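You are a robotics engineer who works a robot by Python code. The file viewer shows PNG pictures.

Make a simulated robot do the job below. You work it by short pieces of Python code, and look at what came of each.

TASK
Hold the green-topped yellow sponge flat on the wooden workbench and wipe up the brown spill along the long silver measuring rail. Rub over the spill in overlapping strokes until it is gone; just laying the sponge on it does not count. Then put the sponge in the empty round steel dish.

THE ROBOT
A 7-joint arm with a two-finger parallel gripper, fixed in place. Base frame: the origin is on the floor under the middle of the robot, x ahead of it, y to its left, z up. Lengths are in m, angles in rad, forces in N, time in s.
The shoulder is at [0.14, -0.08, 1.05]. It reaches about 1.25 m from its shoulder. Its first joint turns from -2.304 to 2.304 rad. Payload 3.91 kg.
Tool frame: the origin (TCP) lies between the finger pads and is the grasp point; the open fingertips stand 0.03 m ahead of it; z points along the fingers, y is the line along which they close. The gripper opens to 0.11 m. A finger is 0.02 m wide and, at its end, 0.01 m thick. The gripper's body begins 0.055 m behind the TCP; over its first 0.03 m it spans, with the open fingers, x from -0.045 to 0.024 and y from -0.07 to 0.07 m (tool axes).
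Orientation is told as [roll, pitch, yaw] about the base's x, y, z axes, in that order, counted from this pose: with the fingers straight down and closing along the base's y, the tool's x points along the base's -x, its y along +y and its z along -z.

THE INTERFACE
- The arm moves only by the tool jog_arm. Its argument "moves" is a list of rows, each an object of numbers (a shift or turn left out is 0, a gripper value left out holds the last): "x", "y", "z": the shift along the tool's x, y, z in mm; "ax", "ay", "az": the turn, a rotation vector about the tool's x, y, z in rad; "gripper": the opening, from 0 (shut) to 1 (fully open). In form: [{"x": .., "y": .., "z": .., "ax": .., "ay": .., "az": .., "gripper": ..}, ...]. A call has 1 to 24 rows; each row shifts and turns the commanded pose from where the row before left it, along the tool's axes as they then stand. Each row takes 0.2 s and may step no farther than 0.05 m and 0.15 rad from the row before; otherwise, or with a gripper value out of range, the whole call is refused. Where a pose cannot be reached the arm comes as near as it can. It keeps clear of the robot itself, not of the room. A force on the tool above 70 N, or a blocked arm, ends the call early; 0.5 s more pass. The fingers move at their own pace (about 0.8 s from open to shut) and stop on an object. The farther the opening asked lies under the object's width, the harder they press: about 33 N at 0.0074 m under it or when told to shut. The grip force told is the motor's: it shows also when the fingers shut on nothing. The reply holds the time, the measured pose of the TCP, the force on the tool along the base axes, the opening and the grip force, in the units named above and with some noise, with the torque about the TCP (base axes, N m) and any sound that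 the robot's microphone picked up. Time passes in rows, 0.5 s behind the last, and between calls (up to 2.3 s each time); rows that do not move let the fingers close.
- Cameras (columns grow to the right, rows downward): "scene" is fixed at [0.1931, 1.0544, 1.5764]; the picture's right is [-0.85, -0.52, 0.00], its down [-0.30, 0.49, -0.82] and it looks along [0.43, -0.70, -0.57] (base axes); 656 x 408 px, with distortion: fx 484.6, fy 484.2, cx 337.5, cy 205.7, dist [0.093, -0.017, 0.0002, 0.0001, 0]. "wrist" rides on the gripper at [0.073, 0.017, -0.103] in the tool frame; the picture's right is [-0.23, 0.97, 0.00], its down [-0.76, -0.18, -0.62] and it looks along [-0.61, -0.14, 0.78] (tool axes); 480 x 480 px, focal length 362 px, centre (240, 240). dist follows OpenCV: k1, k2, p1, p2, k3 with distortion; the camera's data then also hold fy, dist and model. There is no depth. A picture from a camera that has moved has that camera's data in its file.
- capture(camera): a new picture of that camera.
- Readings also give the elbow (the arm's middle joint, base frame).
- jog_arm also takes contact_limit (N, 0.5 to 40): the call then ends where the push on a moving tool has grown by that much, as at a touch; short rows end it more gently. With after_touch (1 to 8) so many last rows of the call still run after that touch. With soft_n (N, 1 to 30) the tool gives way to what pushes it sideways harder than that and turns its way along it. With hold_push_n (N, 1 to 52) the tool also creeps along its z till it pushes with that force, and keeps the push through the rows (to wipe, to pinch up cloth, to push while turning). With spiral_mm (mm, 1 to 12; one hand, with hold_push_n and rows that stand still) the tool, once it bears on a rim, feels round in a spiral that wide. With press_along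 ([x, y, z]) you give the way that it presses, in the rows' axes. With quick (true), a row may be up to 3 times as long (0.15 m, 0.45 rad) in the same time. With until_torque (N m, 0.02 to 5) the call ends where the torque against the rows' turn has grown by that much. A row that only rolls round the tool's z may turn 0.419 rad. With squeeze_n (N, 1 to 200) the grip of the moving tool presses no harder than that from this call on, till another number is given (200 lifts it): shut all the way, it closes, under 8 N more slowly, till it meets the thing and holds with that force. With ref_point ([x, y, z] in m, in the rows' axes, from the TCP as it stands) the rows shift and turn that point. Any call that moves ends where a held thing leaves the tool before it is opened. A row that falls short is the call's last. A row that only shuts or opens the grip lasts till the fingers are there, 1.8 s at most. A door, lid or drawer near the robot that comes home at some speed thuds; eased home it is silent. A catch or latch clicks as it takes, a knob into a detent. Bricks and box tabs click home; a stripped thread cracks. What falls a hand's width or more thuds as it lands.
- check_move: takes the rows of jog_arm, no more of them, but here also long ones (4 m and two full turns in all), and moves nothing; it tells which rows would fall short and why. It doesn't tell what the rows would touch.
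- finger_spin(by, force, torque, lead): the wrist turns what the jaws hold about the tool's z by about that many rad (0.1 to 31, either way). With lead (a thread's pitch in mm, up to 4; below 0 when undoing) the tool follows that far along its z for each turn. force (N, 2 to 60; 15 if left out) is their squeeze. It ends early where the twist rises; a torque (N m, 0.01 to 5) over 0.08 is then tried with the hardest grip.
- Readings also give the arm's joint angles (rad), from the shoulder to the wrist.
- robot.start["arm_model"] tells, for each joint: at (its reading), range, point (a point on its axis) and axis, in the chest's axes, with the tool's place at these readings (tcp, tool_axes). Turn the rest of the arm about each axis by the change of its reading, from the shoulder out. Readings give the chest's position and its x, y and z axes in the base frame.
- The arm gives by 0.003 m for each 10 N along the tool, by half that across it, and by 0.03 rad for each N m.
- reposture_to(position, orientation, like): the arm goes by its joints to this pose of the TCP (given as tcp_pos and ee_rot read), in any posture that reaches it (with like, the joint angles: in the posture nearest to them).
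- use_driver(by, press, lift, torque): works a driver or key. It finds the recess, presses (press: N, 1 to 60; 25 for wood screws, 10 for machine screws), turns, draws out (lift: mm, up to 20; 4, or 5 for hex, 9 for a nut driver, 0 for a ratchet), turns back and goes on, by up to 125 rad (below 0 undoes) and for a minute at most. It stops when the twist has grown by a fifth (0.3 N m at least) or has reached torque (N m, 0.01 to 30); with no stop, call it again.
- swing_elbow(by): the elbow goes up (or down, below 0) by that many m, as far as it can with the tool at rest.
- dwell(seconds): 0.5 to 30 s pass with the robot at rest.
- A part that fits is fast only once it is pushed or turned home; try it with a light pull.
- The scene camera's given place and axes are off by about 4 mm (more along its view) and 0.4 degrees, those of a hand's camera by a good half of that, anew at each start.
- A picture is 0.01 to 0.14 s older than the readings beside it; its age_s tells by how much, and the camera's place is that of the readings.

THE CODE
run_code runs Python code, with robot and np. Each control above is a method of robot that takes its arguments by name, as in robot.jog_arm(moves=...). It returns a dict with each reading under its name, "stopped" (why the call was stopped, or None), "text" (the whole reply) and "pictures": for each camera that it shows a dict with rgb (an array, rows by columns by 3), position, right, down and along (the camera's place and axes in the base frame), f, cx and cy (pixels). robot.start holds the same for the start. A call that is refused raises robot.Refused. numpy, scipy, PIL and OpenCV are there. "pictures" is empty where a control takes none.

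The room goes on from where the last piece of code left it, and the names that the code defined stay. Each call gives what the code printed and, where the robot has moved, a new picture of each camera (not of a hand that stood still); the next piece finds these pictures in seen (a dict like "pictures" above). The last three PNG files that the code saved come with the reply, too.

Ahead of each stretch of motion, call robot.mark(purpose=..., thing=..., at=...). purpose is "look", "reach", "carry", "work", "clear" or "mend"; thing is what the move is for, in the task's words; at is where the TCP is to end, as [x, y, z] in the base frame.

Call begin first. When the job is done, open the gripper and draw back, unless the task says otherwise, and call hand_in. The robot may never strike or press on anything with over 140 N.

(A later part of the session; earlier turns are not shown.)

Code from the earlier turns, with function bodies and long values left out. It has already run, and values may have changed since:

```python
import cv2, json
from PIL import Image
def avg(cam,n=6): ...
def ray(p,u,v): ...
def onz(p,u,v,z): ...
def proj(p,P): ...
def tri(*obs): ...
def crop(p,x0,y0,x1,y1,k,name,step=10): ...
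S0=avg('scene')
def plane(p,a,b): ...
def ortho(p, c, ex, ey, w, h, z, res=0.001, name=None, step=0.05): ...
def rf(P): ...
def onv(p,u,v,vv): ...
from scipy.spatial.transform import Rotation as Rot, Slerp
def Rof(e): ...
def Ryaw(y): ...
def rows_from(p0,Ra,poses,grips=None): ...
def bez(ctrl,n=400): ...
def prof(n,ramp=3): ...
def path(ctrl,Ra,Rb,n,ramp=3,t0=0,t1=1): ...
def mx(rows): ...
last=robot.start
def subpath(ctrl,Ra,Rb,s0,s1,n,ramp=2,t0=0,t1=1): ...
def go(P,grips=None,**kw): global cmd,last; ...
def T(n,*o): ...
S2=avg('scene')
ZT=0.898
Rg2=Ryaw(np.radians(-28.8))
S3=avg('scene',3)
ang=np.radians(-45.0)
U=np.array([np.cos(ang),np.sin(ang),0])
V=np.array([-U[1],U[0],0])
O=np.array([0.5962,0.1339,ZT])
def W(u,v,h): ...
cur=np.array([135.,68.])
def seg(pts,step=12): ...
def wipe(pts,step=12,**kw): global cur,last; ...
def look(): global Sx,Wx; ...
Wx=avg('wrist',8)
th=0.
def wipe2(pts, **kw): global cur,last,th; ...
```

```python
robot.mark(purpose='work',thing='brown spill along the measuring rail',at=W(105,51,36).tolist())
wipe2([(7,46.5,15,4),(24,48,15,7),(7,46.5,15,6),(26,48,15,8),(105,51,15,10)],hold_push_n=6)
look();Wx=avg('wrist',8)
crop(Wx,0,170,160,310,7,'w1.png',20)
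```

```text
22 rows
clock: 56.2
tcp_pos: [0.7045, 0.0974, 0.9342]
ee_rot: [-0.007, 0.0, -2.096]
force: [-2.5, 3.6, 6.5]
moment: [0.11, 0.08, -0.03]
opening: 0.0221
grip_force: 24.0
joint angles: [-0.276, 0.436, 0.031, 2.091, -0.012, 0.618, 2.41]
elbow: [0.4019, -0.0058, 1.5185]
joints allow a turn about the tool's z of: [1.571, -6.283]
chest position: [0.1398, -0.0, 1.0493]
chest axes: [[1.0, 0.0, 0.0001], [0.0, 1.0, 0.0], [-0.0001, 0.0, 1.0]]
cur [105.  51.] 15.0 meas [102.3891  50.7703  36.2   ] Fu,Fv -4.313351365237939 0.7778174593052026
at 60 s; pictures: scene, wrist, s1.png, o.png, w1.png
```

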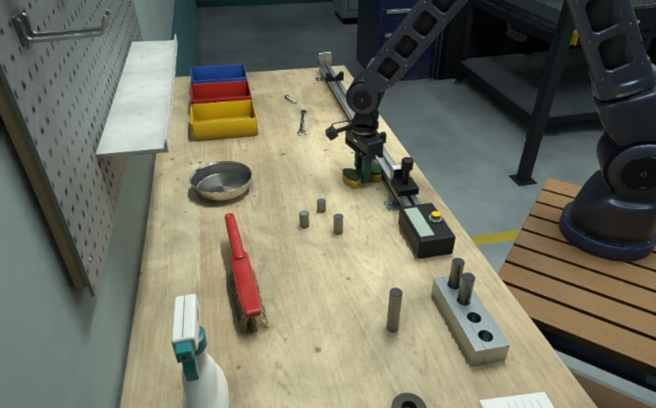

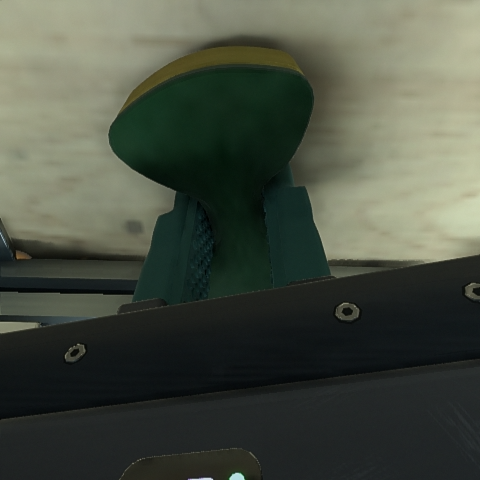

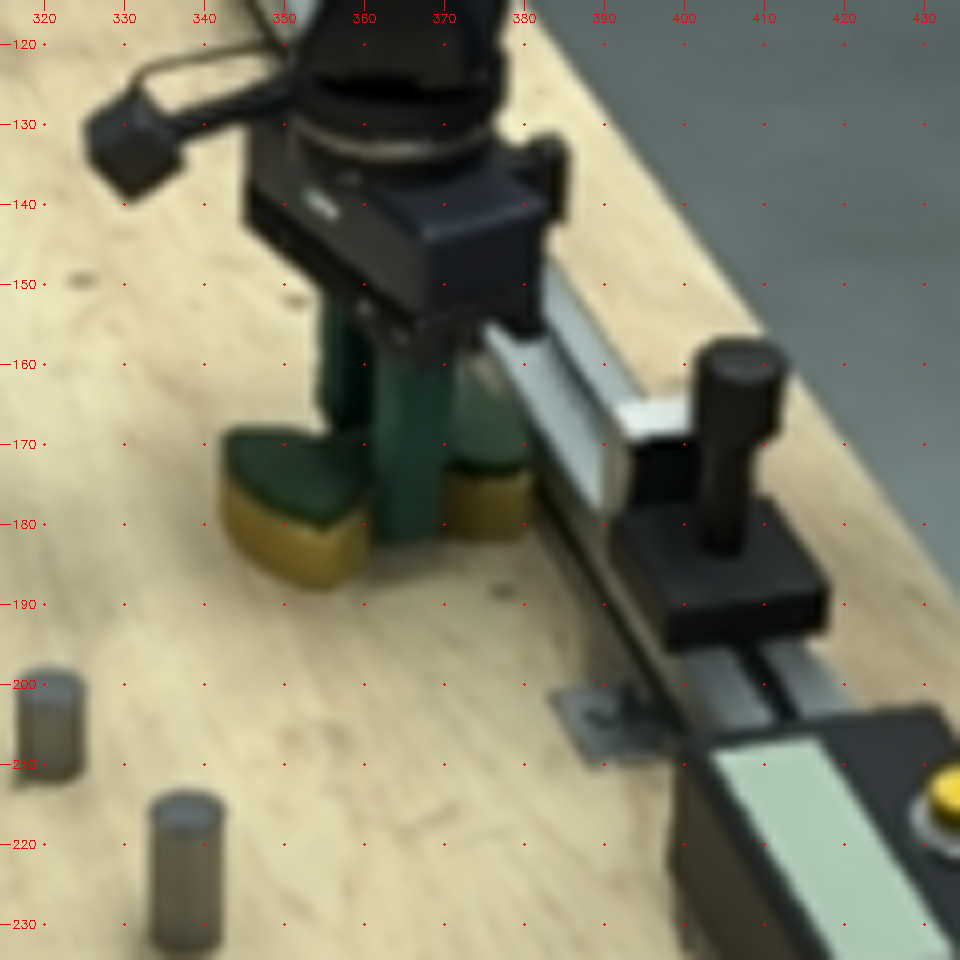

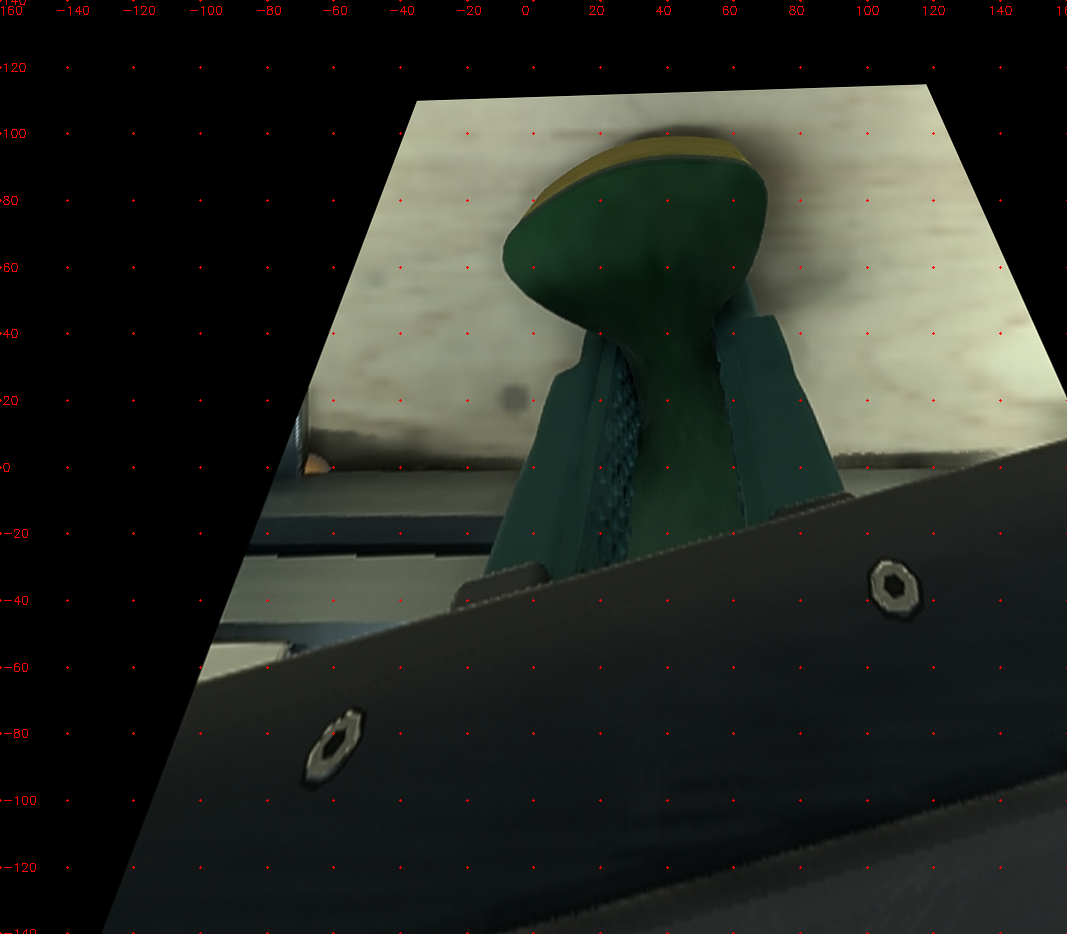

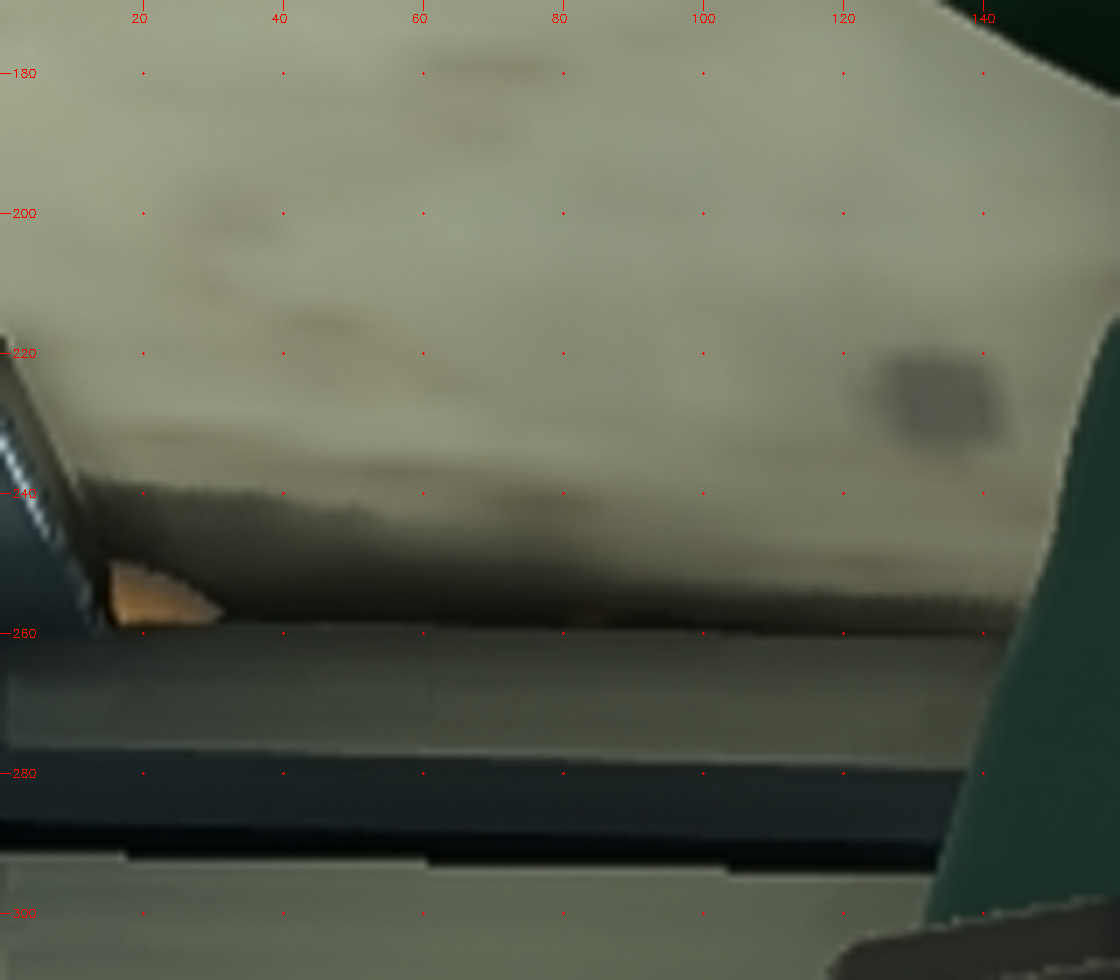

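```python
R15=Ryaw(ang-np.pi/2+np.radians(15))
cmd=(W(105,51,34),R15)
robot.mark(purpose='work',thing='brown spill along the measuring rail',at=W(5,58,36).tolist())
P=[(W(*q),R15) for q in [(102,54,39),(90,58,44),(70,59,45),(48,59,45),(27,59,45),(12,59,45),(5,58.5,44),(5,58,40),(5,58,36.5),(5,58,35)]]
go(P)
cur=np.array([5.,58.])
wipe2([(5,48.5,15,3)],hold_push_n=9)
look()
```

```text
max step (np.float64(22.0), np.float64(0.0))
clock: 62.8
tcp_pos: [0.6404, 0.1707, 0.9346]
ee_rot: [-0.002, -0.001, -2.099]
force: [0.2, -0.5, 7.1]
moment: [-0.02, 0.03, 0.02]
opening: 0.0225
grip_force: 24.4
joint angles: [-0.44, 0.394, 0.03, 2.166, -0.017, 0.583, 2.578]
elbow: [0.3666, 0.0262, 1.5313]
joints allow a turn about the tool's z of: [1.396, -6.283]
chest position: [0.1399, -0.0, 1.0493]
chest axes: [[1.0, 0.0, 0.0], [0.0, 1.0, 0.0], [0.0, 0.0, 1.0]]
cmd [0.6407 0.1714 0.933 ] rail frame [ 5.2326 57.2756 36.6   ]
5 rows
clock: 64.3
tcp_pos: [0.6346, 0.1664, 0.9335]
ee_rot: [0.001, 0.007, -2.096]
force: [4.8, 4.2, 8.1]
moment: [0.12, -0.11, 0.03]
opening: 0.0221
grip_force: 23.6
joint angles: [-0.435, 0.384, 0.03, 2.185, -0.014, 0.565, 2.571]
elbow: [0.3606, 0.0249, 1.5342]
joints allow a turn about the tool's z of: [1.396, -6.283]
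chest position: [0.1399, -0.0, 1.0493]
chest axes: [[1.0, 0.0, 0.0], [0.0, 1.0, 0.0], [0.0, 0.0, 1.0]]
cur [ 5.  48.5] 15.0 meas [ 4.1719 50.1339 35.5   ] Fu,Fv 0.4242640687119286 6.363961030678928
at 66 s; pictures: scene, wrist, s1.png, o.png
```

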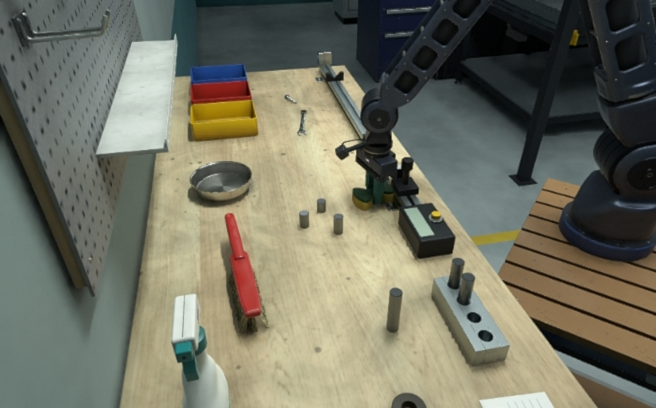

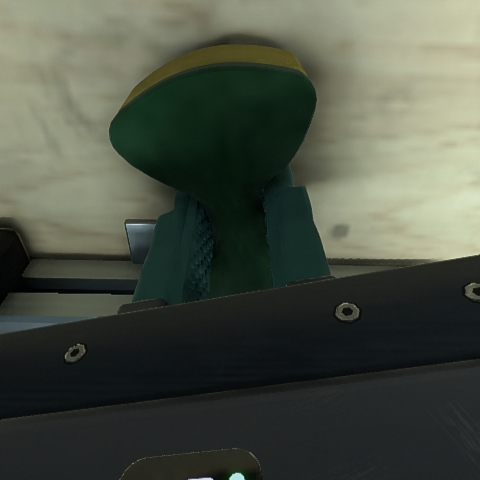

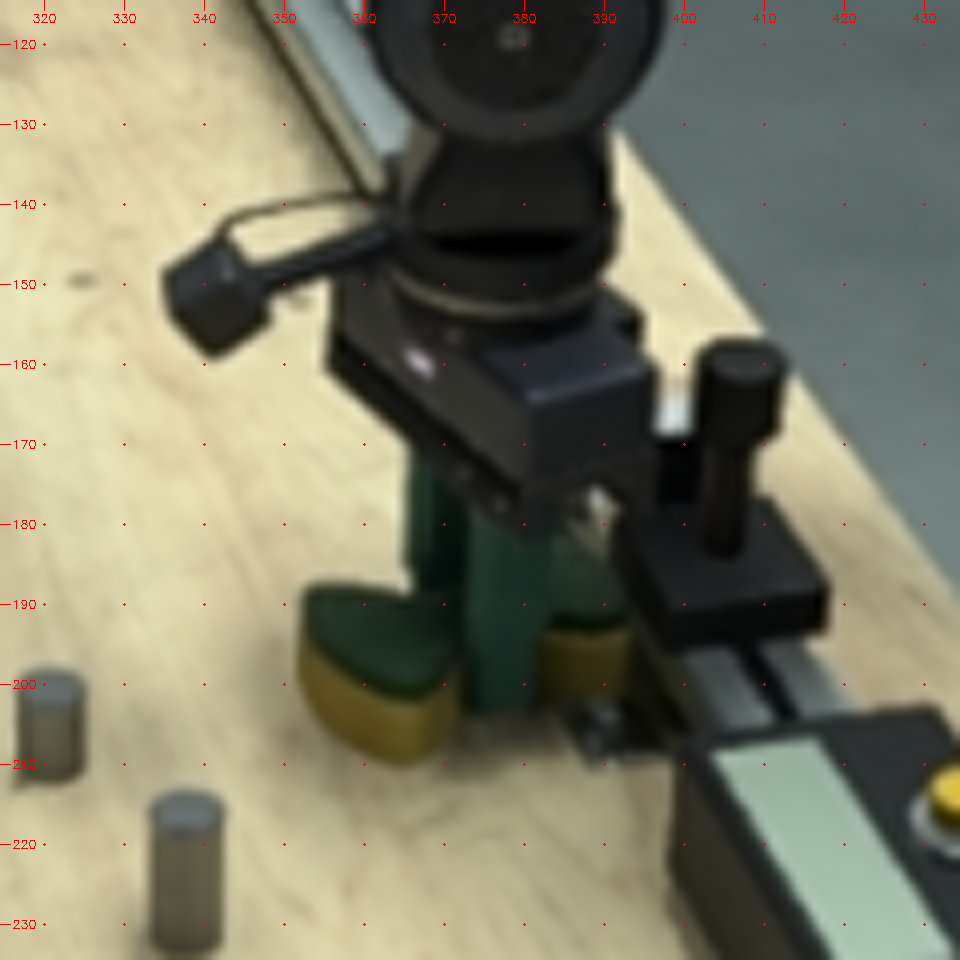

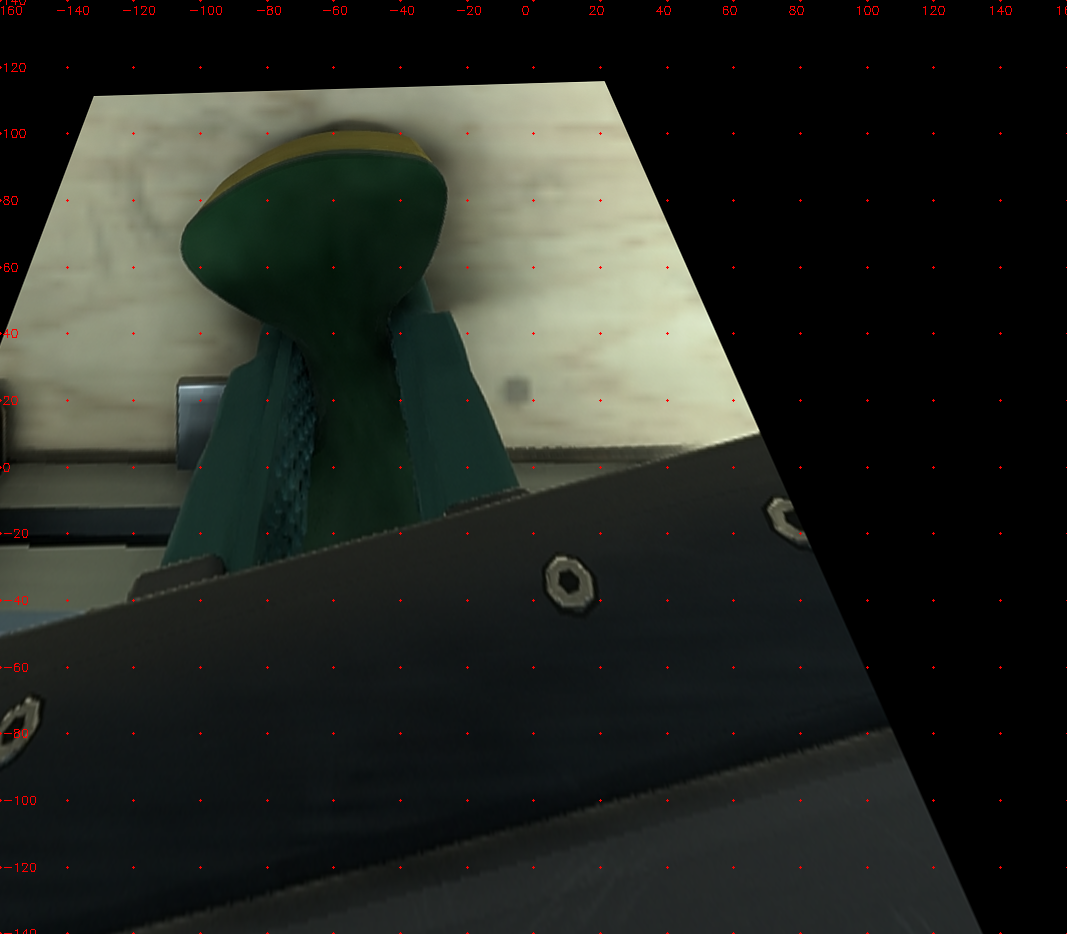

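```python
robot.mark(purpose='work',thing='brown spill along the measuring rail',at=W(92,52,35).tolist())
wipe2([(-2,47,15,4),(11,47,15,7),(0,47,15,6),(26,47.5,15,4),(92,51,15,10)],hold_push_n=9)
look();Wx=avg('wrist',8)
crop(Wx,0,170,160,310,7,'w1.png',20)
```

```text
22 rows
clock: 71.2
tcp_pos: [0.6951, 0.1081, 0.933]
ee_rot: [-0.008, 0.001, -2.097]
force: [-3.0, 5.3, 8.7]
moment: [0.12, 0.12, -0.01]
opening: 0.0223
grip_force: 23.8
joint angles: [-0.314, 0.431, 0.009, 2.103, 0.005, 0.611, 2.414]
elbow: [0.3916, 0.0017, 1.5213]
joints allow a turn about the tool's z of: [1.571, -6.283]
chest position: [0.1397, -0.0, 1.0493]
chest axes: [[1.0, 0.0, 0.0002], [0.0, 1.0, -0.0001], [-0.0002, 0.0001, 1.0]]
cur [92. 51.] 15.0 meas [88.1762 51.6895 35.    ] Fu,Fv -5.868986283848344 1.6263455967290597
at 75 s; pictures: scene, wrist, s1.png, o.png, w1.png
```

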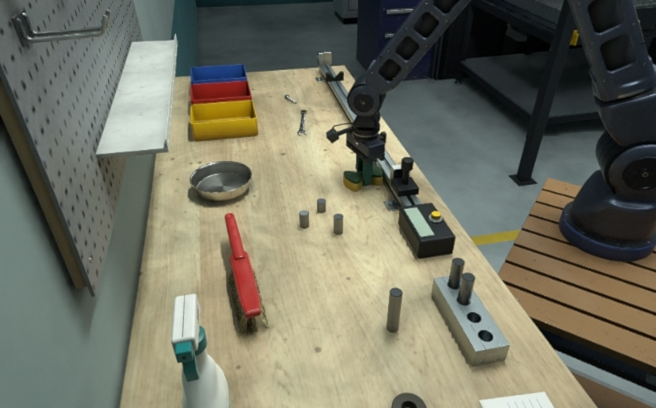

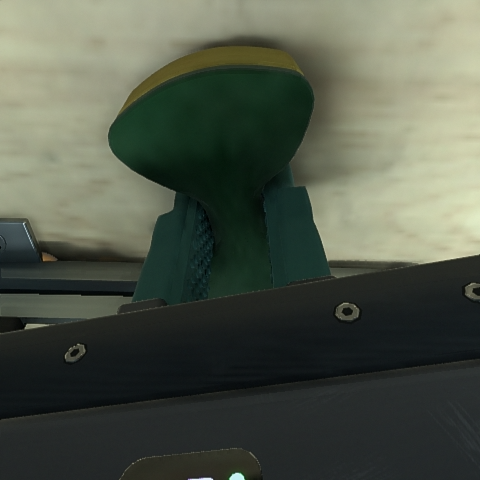

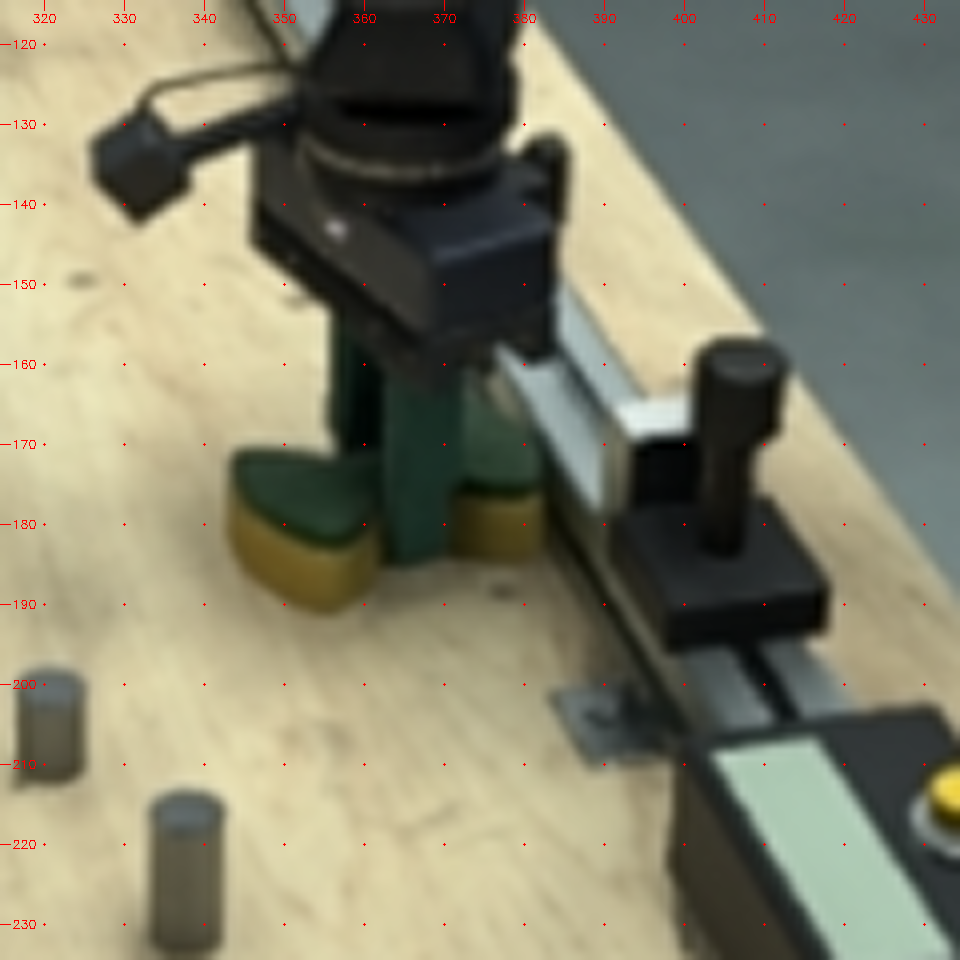

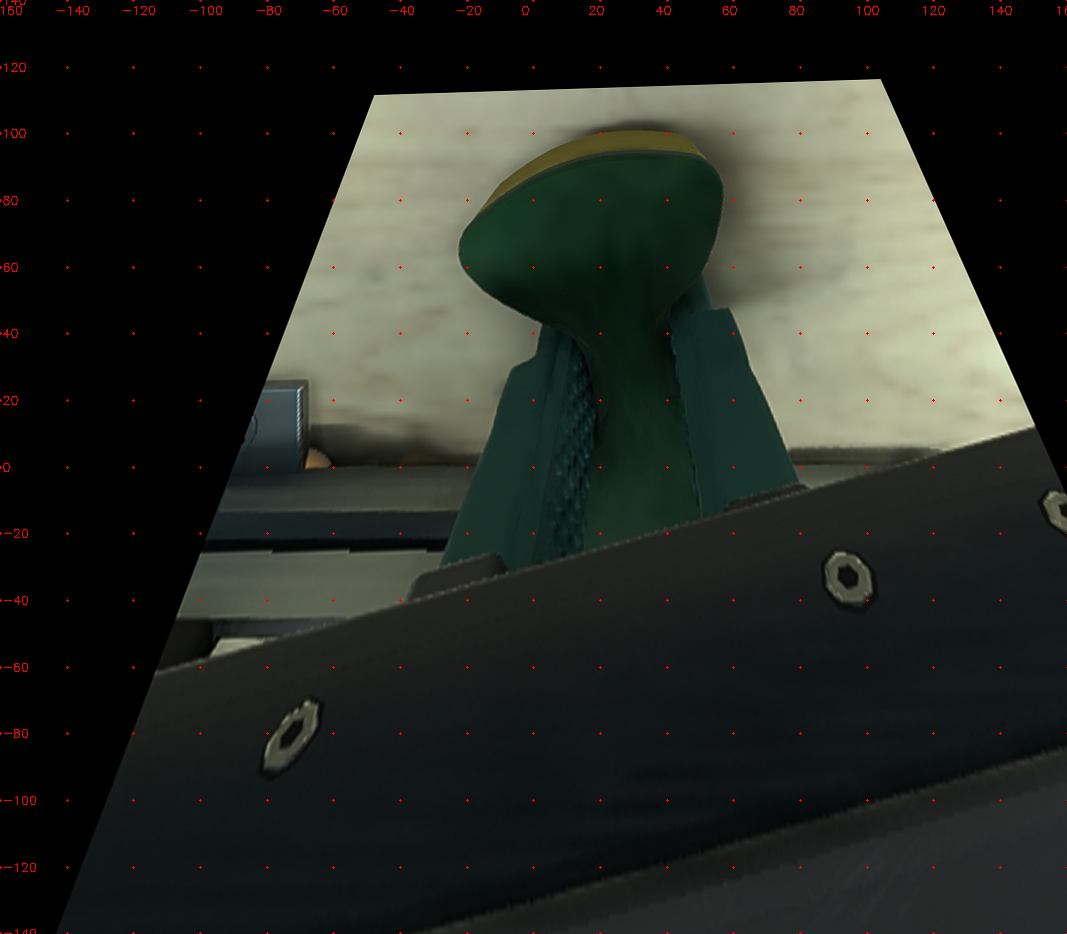

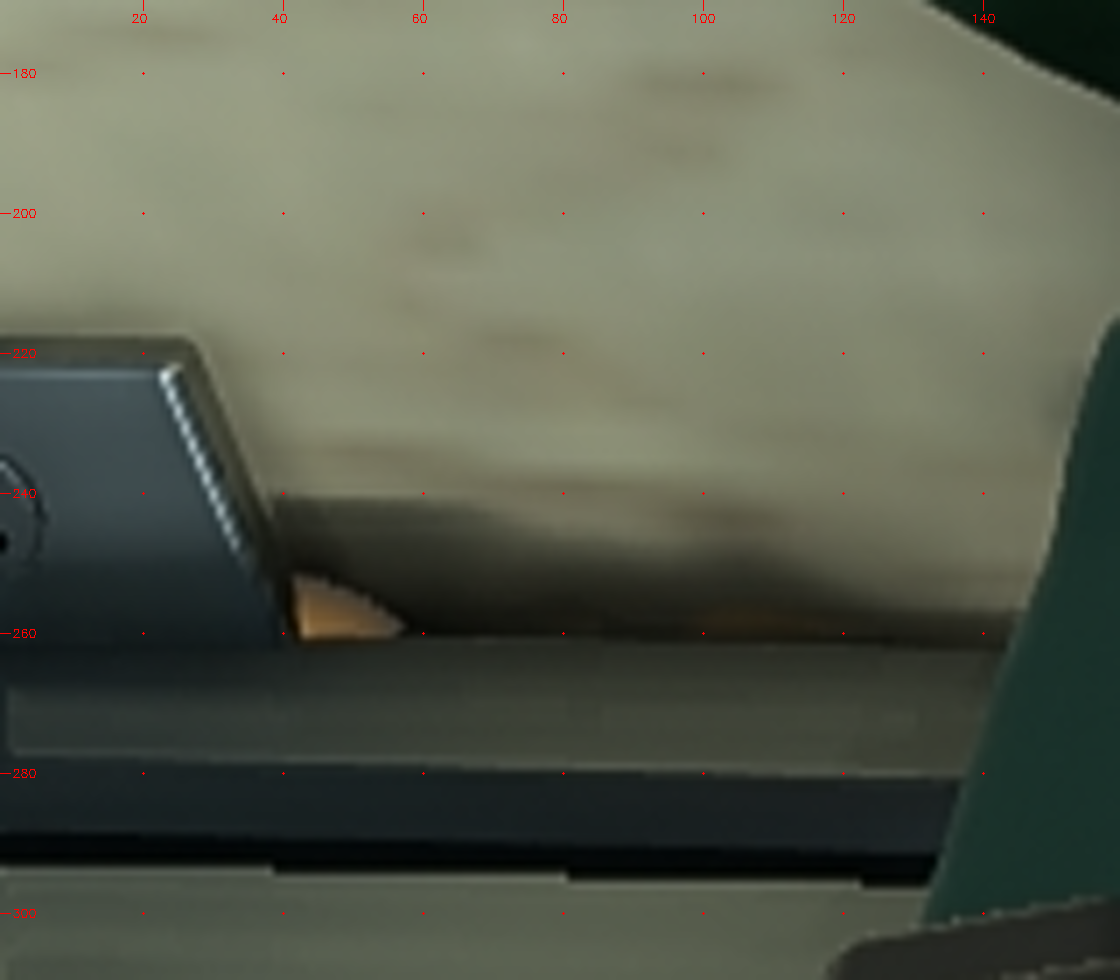

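```python
Wy=avg('wrist',16);Sy=avg('scene',16)
a=Wy['rgb'].astype(float)
g_=(255*(a/255)**0.5).astype(np.uint8)
crop(g_,0,200,160,290,8,'w1.png',20)
ch=cv2.GaussianBlur(a,(0,0),0.8);c=(ch[...,0]-ch[...,2])/(ch.sum(-1)+10)
Image.fromarray(cv2.resize(np.clip((c-0.02)*1800,0,255).astype(np.uint8)[:320],None,fx=2.5,fy=2.5)).save('w2.png')
A=ortho(S0,O+U*0.04+V*0.05,U,V,0.3,0.2,ZT,0.0004);B=ortho(Sy,O+U*0.04+V*0.05,U,V,0.3,0.2,ZT,0.0004)
Image.fromarray(np.vstack([A,B])).save('o.png')
```

```text
at 85 s; pictures: w1.png, w2.png, o.png
```

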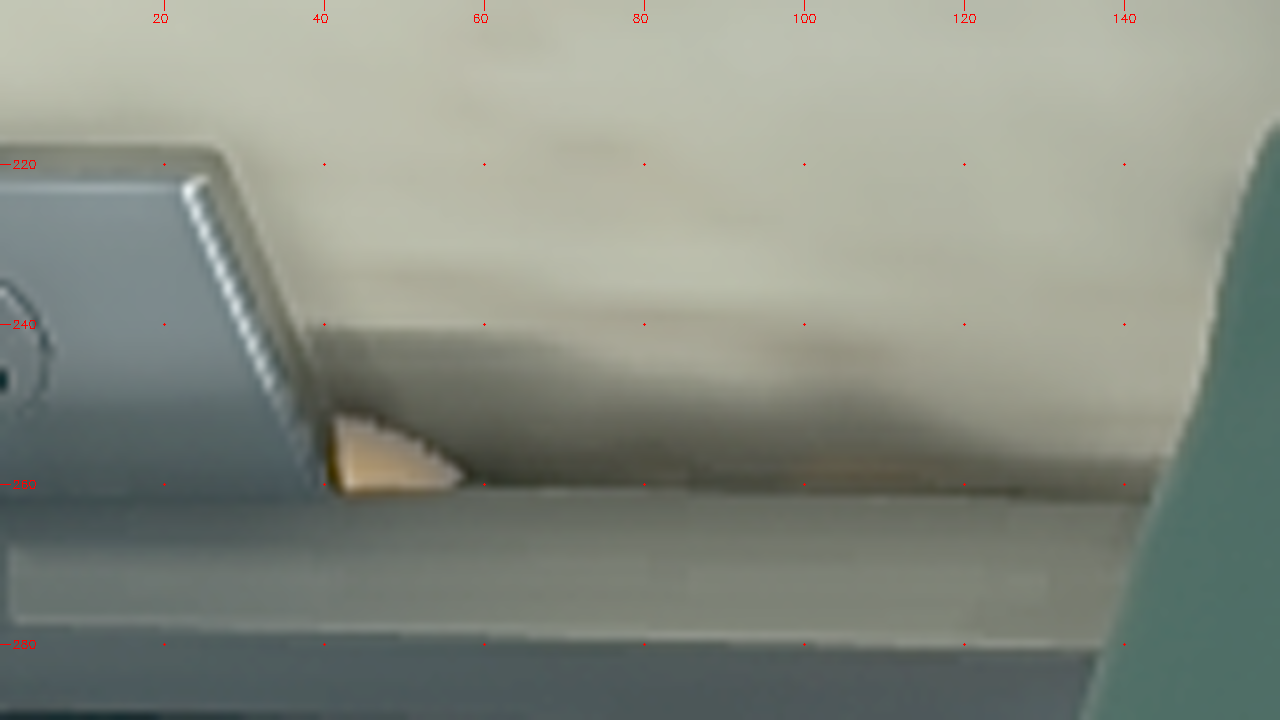

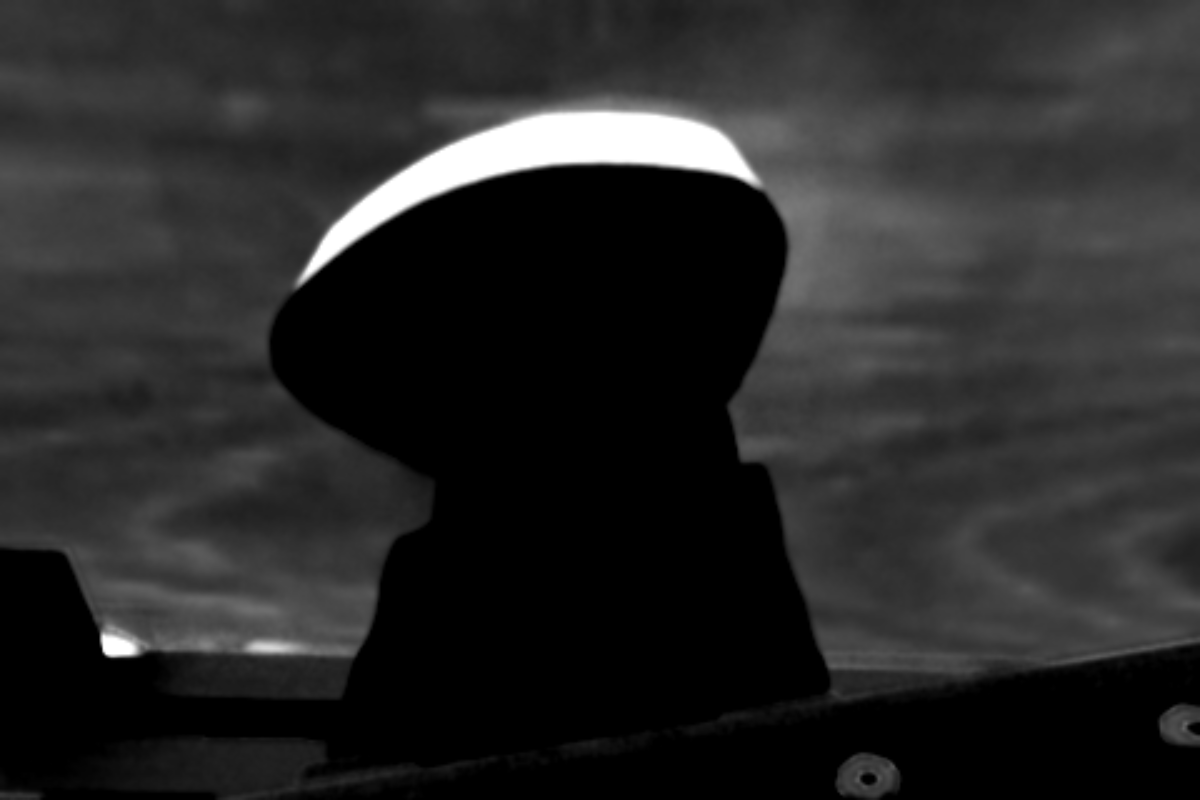

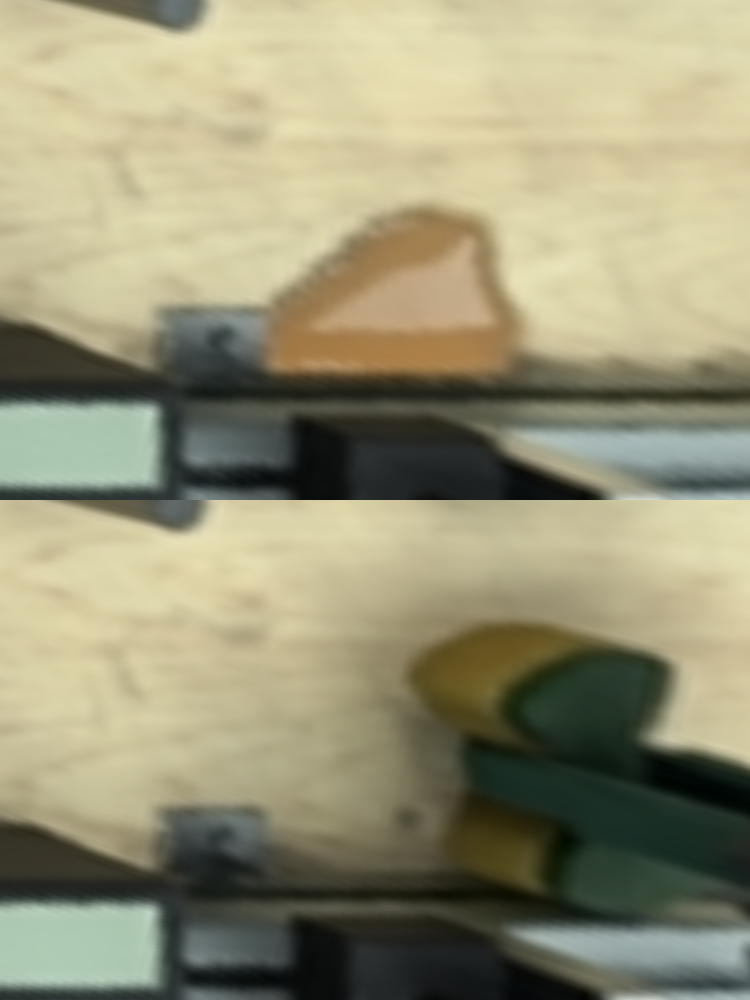

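```python
print('dish',rf([0.993,0.312,ZT]))
for uv in [(155,160),(121,405),(176,78)]: print('bench back',rf(onz(S0,*uv,ZT)))
for vv in [0.57,0.58,0.59,0.60,0.61,0.62]:
    a=onv(S0,96.5,154.5,vv);b=onz(S0,167.5,150.5,a[2]);c=onz(S0,176,41,a[2]);d=onz(S0,133,42,a[2])
    print(vv,rf(a).round(),rf(b).round(),rf(c).round(),rf(d).round(),'pegboard corner',rf(onv(S0,93,295,vv)).round())
crop(S0,60,20,280,220,5,'s1.png',20)
```

```text
dish [154.6443 406.5157   0.    ]
bench back [335.0681 579.9155   0.    ]
bench back [-429.2066  579.4384    0.    ]
bench back [967.8687 539.1657   0.    ]
0.57 [-199.  570.  305.] [-209.  467.  305.] [374. 467. 305.] [383. 568. 305.] pegboard corner [-405.  570.  205.]
0.58 [-163.  580.  286.] [-173.  472.  286.] [438. 472. 286.] [448. 578. 286.] pegboard corner [-379.  580.  182.]
0.59 [-126.  590.  268.] [-137.  477.  268.] [503. 477. 268.] [513. 587. 268.] pegboard corner [-353.  590.  159.]
0.6 [-90. 600. 250.] [-102.  482.  250.] [567. 482. 250.] [577. 597. 250.] pegboard corner [-327.  600.  136.]
0.61 [-54. 610. 231.] [-66. 487. 231.] [631. 486. 231.] [642. 607. 231.] pegboard corner [-301.  610.  113.]
0.62 [-18. 620. 213.] [-30. 492. 213.] [695. 491. 213.] [706. 617. 213.] pegboard corner [-275.  620.   90.]
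at 85 s; pictures: s1.png
```

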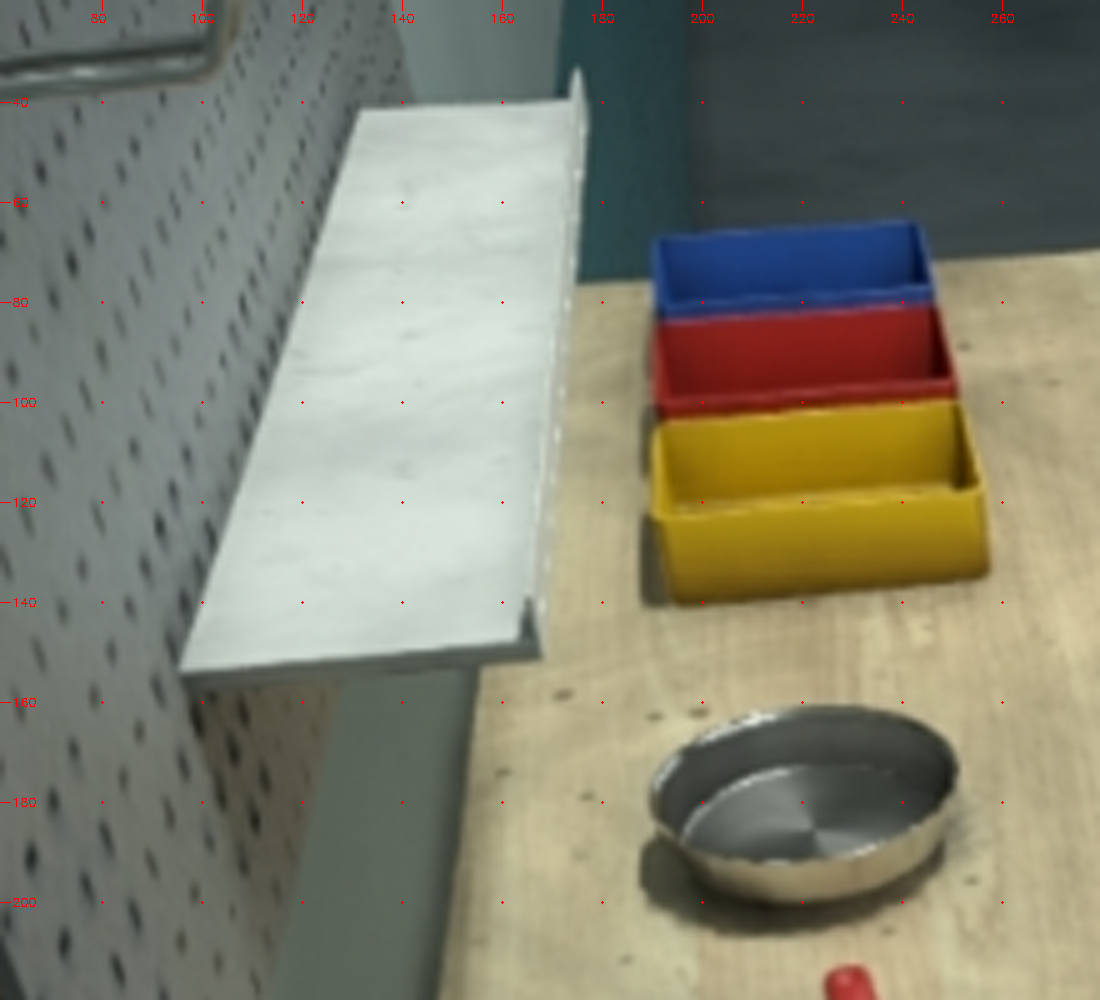

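```python
Rd=Rot.from_rotvec(U*np.radians(6)).as_matrix()@Ryaw(ang-np.pi/2+np.radians(75))
sole=np.array([0,0,0.038])
e=W(153,407,52)-Rd@sole
print('tcp',rf(e),'wrist',rf(e-Rd[:,2]*0.205),'cam',rf(e+Rd@[0.073,0.017,-0.103]))
assert rf(e-Rd[:,2]*0.205)[1]<390
cmd=(W(91,51,33),R15)
P=path([cmd[0],W(95,70,105),W(130,250,140),W(153,390,135),e],R15,Rd,15,ramp=3,t0=0.1,t1=0.95)
rows=rows_from(*cmd,P);print(mx(rows));print(np.array([np.r_[rf(q),rf(q+R@[0.073,0.017,-0.103])] for q,R in P]).round(0))
c=robot.check_move(moves=rows)['text'];print(c)
if 'every row' in c and mx(rows)[1]<0.15:
    robot.mark(purpose='carry',thing='sponge to the round steel dish',at=(W(153,407,5)-Rd@sole).tolist())
    go(P)
    Sx=avg('scene',3);Wx=avg('wrist',1);crop(Sx,140,50,300,220,6,'s1.png',20)
    ortho(Wx,W(153,407,0),U,V,0.24,0.24,ZT+0.033,0.0003,'o.png',0.02)
    A=ortho(S0,O+U*0.04+V*0.05,U,V,0.3,0.2,ZT,0.0004);B=ortho(Sx,O+U*0.04+V*0.05,U,V,0.3,0.2,ZT,0.0004)
    Image.fromarray(np.vstack([A,B])).save('o2.png')
```

```text
tcp [153.     403.0279  89.7918] wrist [153.     381.5996 293.6688] cam [ 86.8873 427.3826 195.919 ]
(np.float64(32.4953402435275), np.float64(0.10144023790934019))
[[ 91.  53.  39.  89. 128. 142.]
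 [ 93.  62.  54.  91. 137. 157.]
 [ 97.  83.  72.  92. 157. 175.]
 [103. 111.  88.  89. 183. 192.]
 [108. 141.  99.  87. 210. 204.]
 [114. 171. 108.  85. 238. 213.]
 [120. 203. 115.  84. 265. 220.]
 [125. 234. 120.  83. 291. 226.]
 [131. 266. 123.  83. 318. 229.]
 [137. 298. 124.  83. 344. 230.]
 [142. 330. 122.  84. 369. 228.]
 [147. 362. 117.  85. 394. 223.]
 [151. 388. 107.  86. 413. 213.]
 [153. 400.  96.  87. 425. 202.]
 [153. 403.  90.  87. 427. 196.]]
every row is in reach
max step (np.float64(32.4953402435275), np.float64(0.10144023790934019))
clock: 91.1
tcp_pos: [0.9891, 0.3104, 0.9878]
ee_rot: [0.099, 0.03, -1.047]
force: [0.6, -0.1, -0.2]
moment: [0.01, 0.01, -0.02]
opening: 0.0219
grip_force: 24.2
joint angles: [-0.298, 0.887, 0.239, 1.133, -0.171, 1.044, 1.569]
elbow: [0.5643, 0.0632, 1.3571]
joints allow a turn about the tool's z of: [1.92, -5.061]
chest position: [0.14, -0.0, 1.0493]
chest axes: [[1.0, 0.0, -0.0001], [0.0, 1.0, 0.0], [0.0001, 0.0, 1.0]]
cmd [0.9894 0.3107 0.9878] rail frame [153.0179 402.6266  89.8   ]
at 92 s; pictures: scene, wrist, s1.png, o.png, o2.png
```

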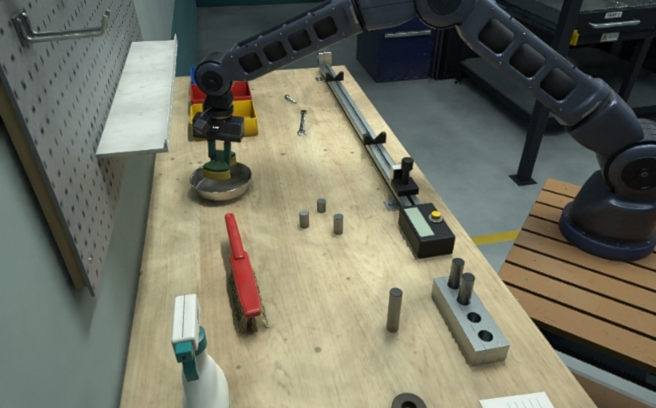

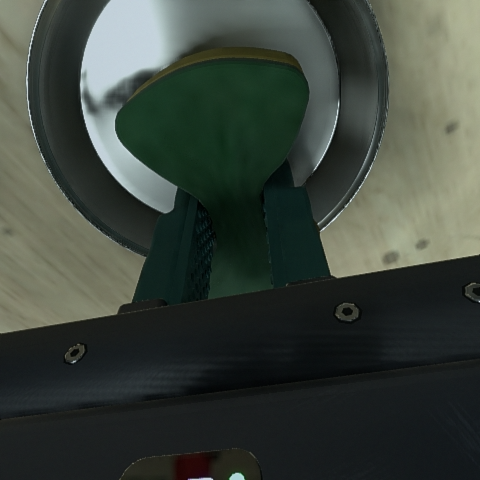

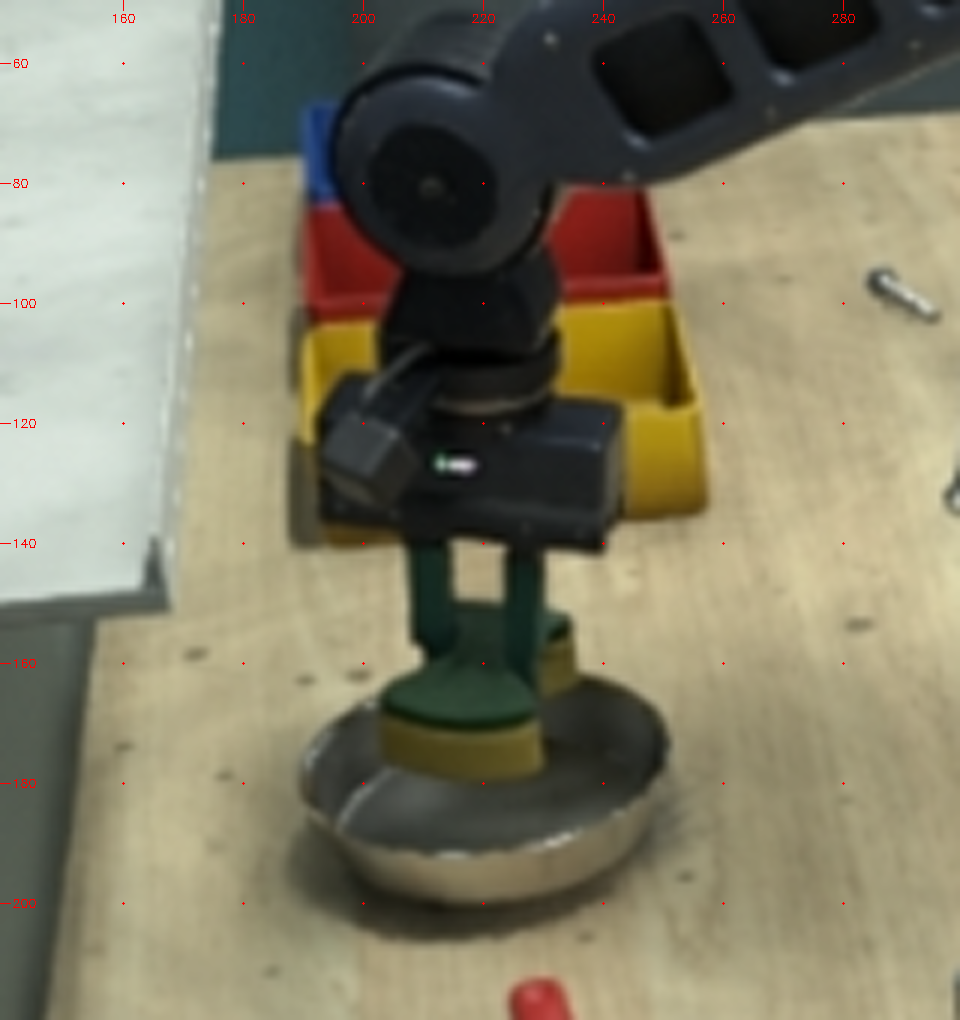

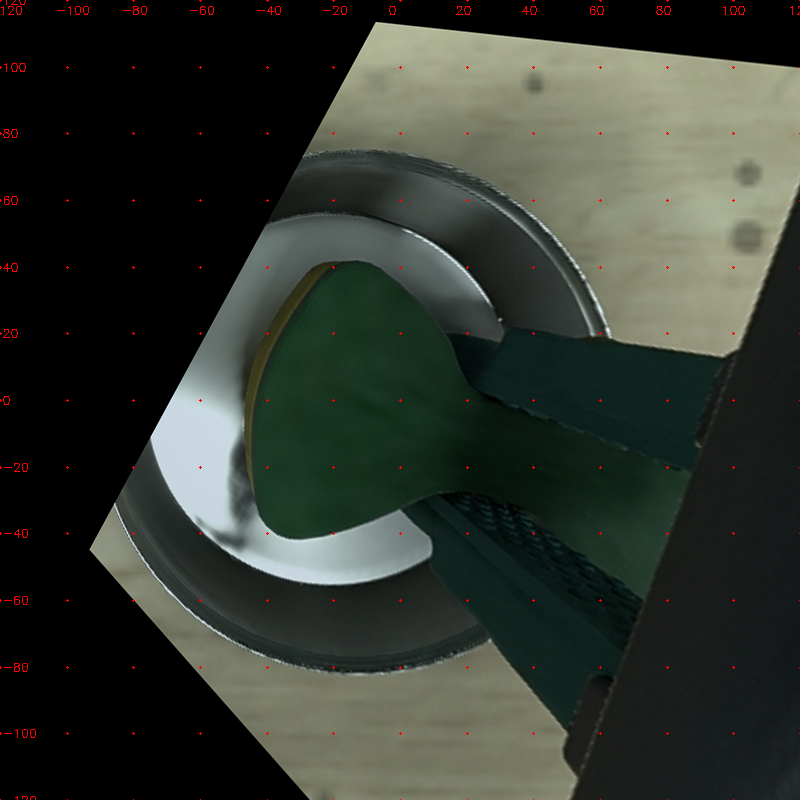

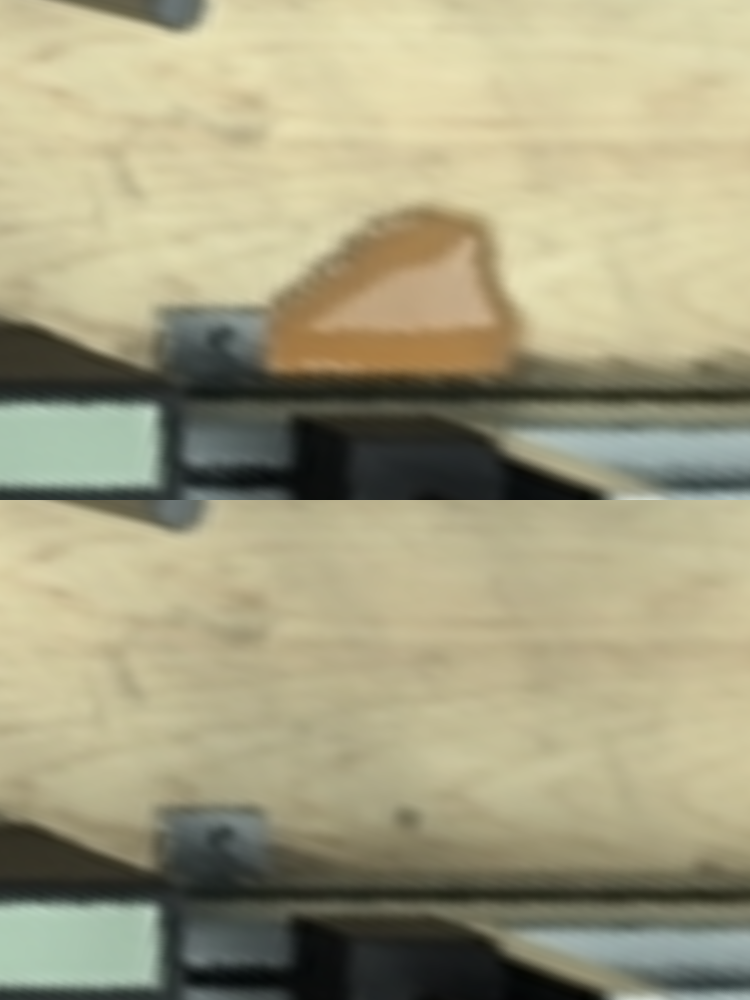

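```python
Rd2=Rot.from_rotvec(U*np.radians(2)).as_matrix()@Ryaw(ang-np.pi/2+np.radians(75))
e1=W(142,406.5,10)-Rd2@sole
P=path([cmd[0],W(142,405,75),e1],Rd,Rd2,6,ramp=1.5,t1=0.8)
P+=[(W(142,406.5,h)-Rd2@sole,Rd2) for h in (7,5,3,1.5)]
go(P,contact_limit=3)
Sx=avg('scene',1);crop(Sx,170,110,280,220,8,'s1.png',20)
```

```text
max step (np.float64(9.173027216397001), np.float64(0.01818051304160763))
clock: 97.3
tcp_pos: [0.9836, 0.3195, 0.9512]
ee_rot: [0.034, 0.01, -1.048]
force: [-0.6, 0.3, 1.5]
moment: [-0.01, 0.02, -0.01]
opening: 0.0219
grip_force: 23.3
joint angles: [-0.321, 0.941, 0.236, 1.101, -0.199, 1.086, 1.597]
elbow: [0.5763, 0.0777, 1.335]
joints allow a turn about the tool's z of: [1.745, -5.061]
chest position: [0.14, -0.0, 1.0493]
chest axes: [[1.0, 0.0, -0.0001], [0.0, 1.0, 0.0], [0.0001, 0.0, 1.0]]
stopped in row 7: the force on the tool changed by as much as was asked; the commanded pose now lies on the row's line, as far along as the tool got
cmd [0.9831 0.32   0.9375] rail frame [142.6941 405.1722  53.2   ]
at 98 s; pictures: scene, wrist, s1.png
```

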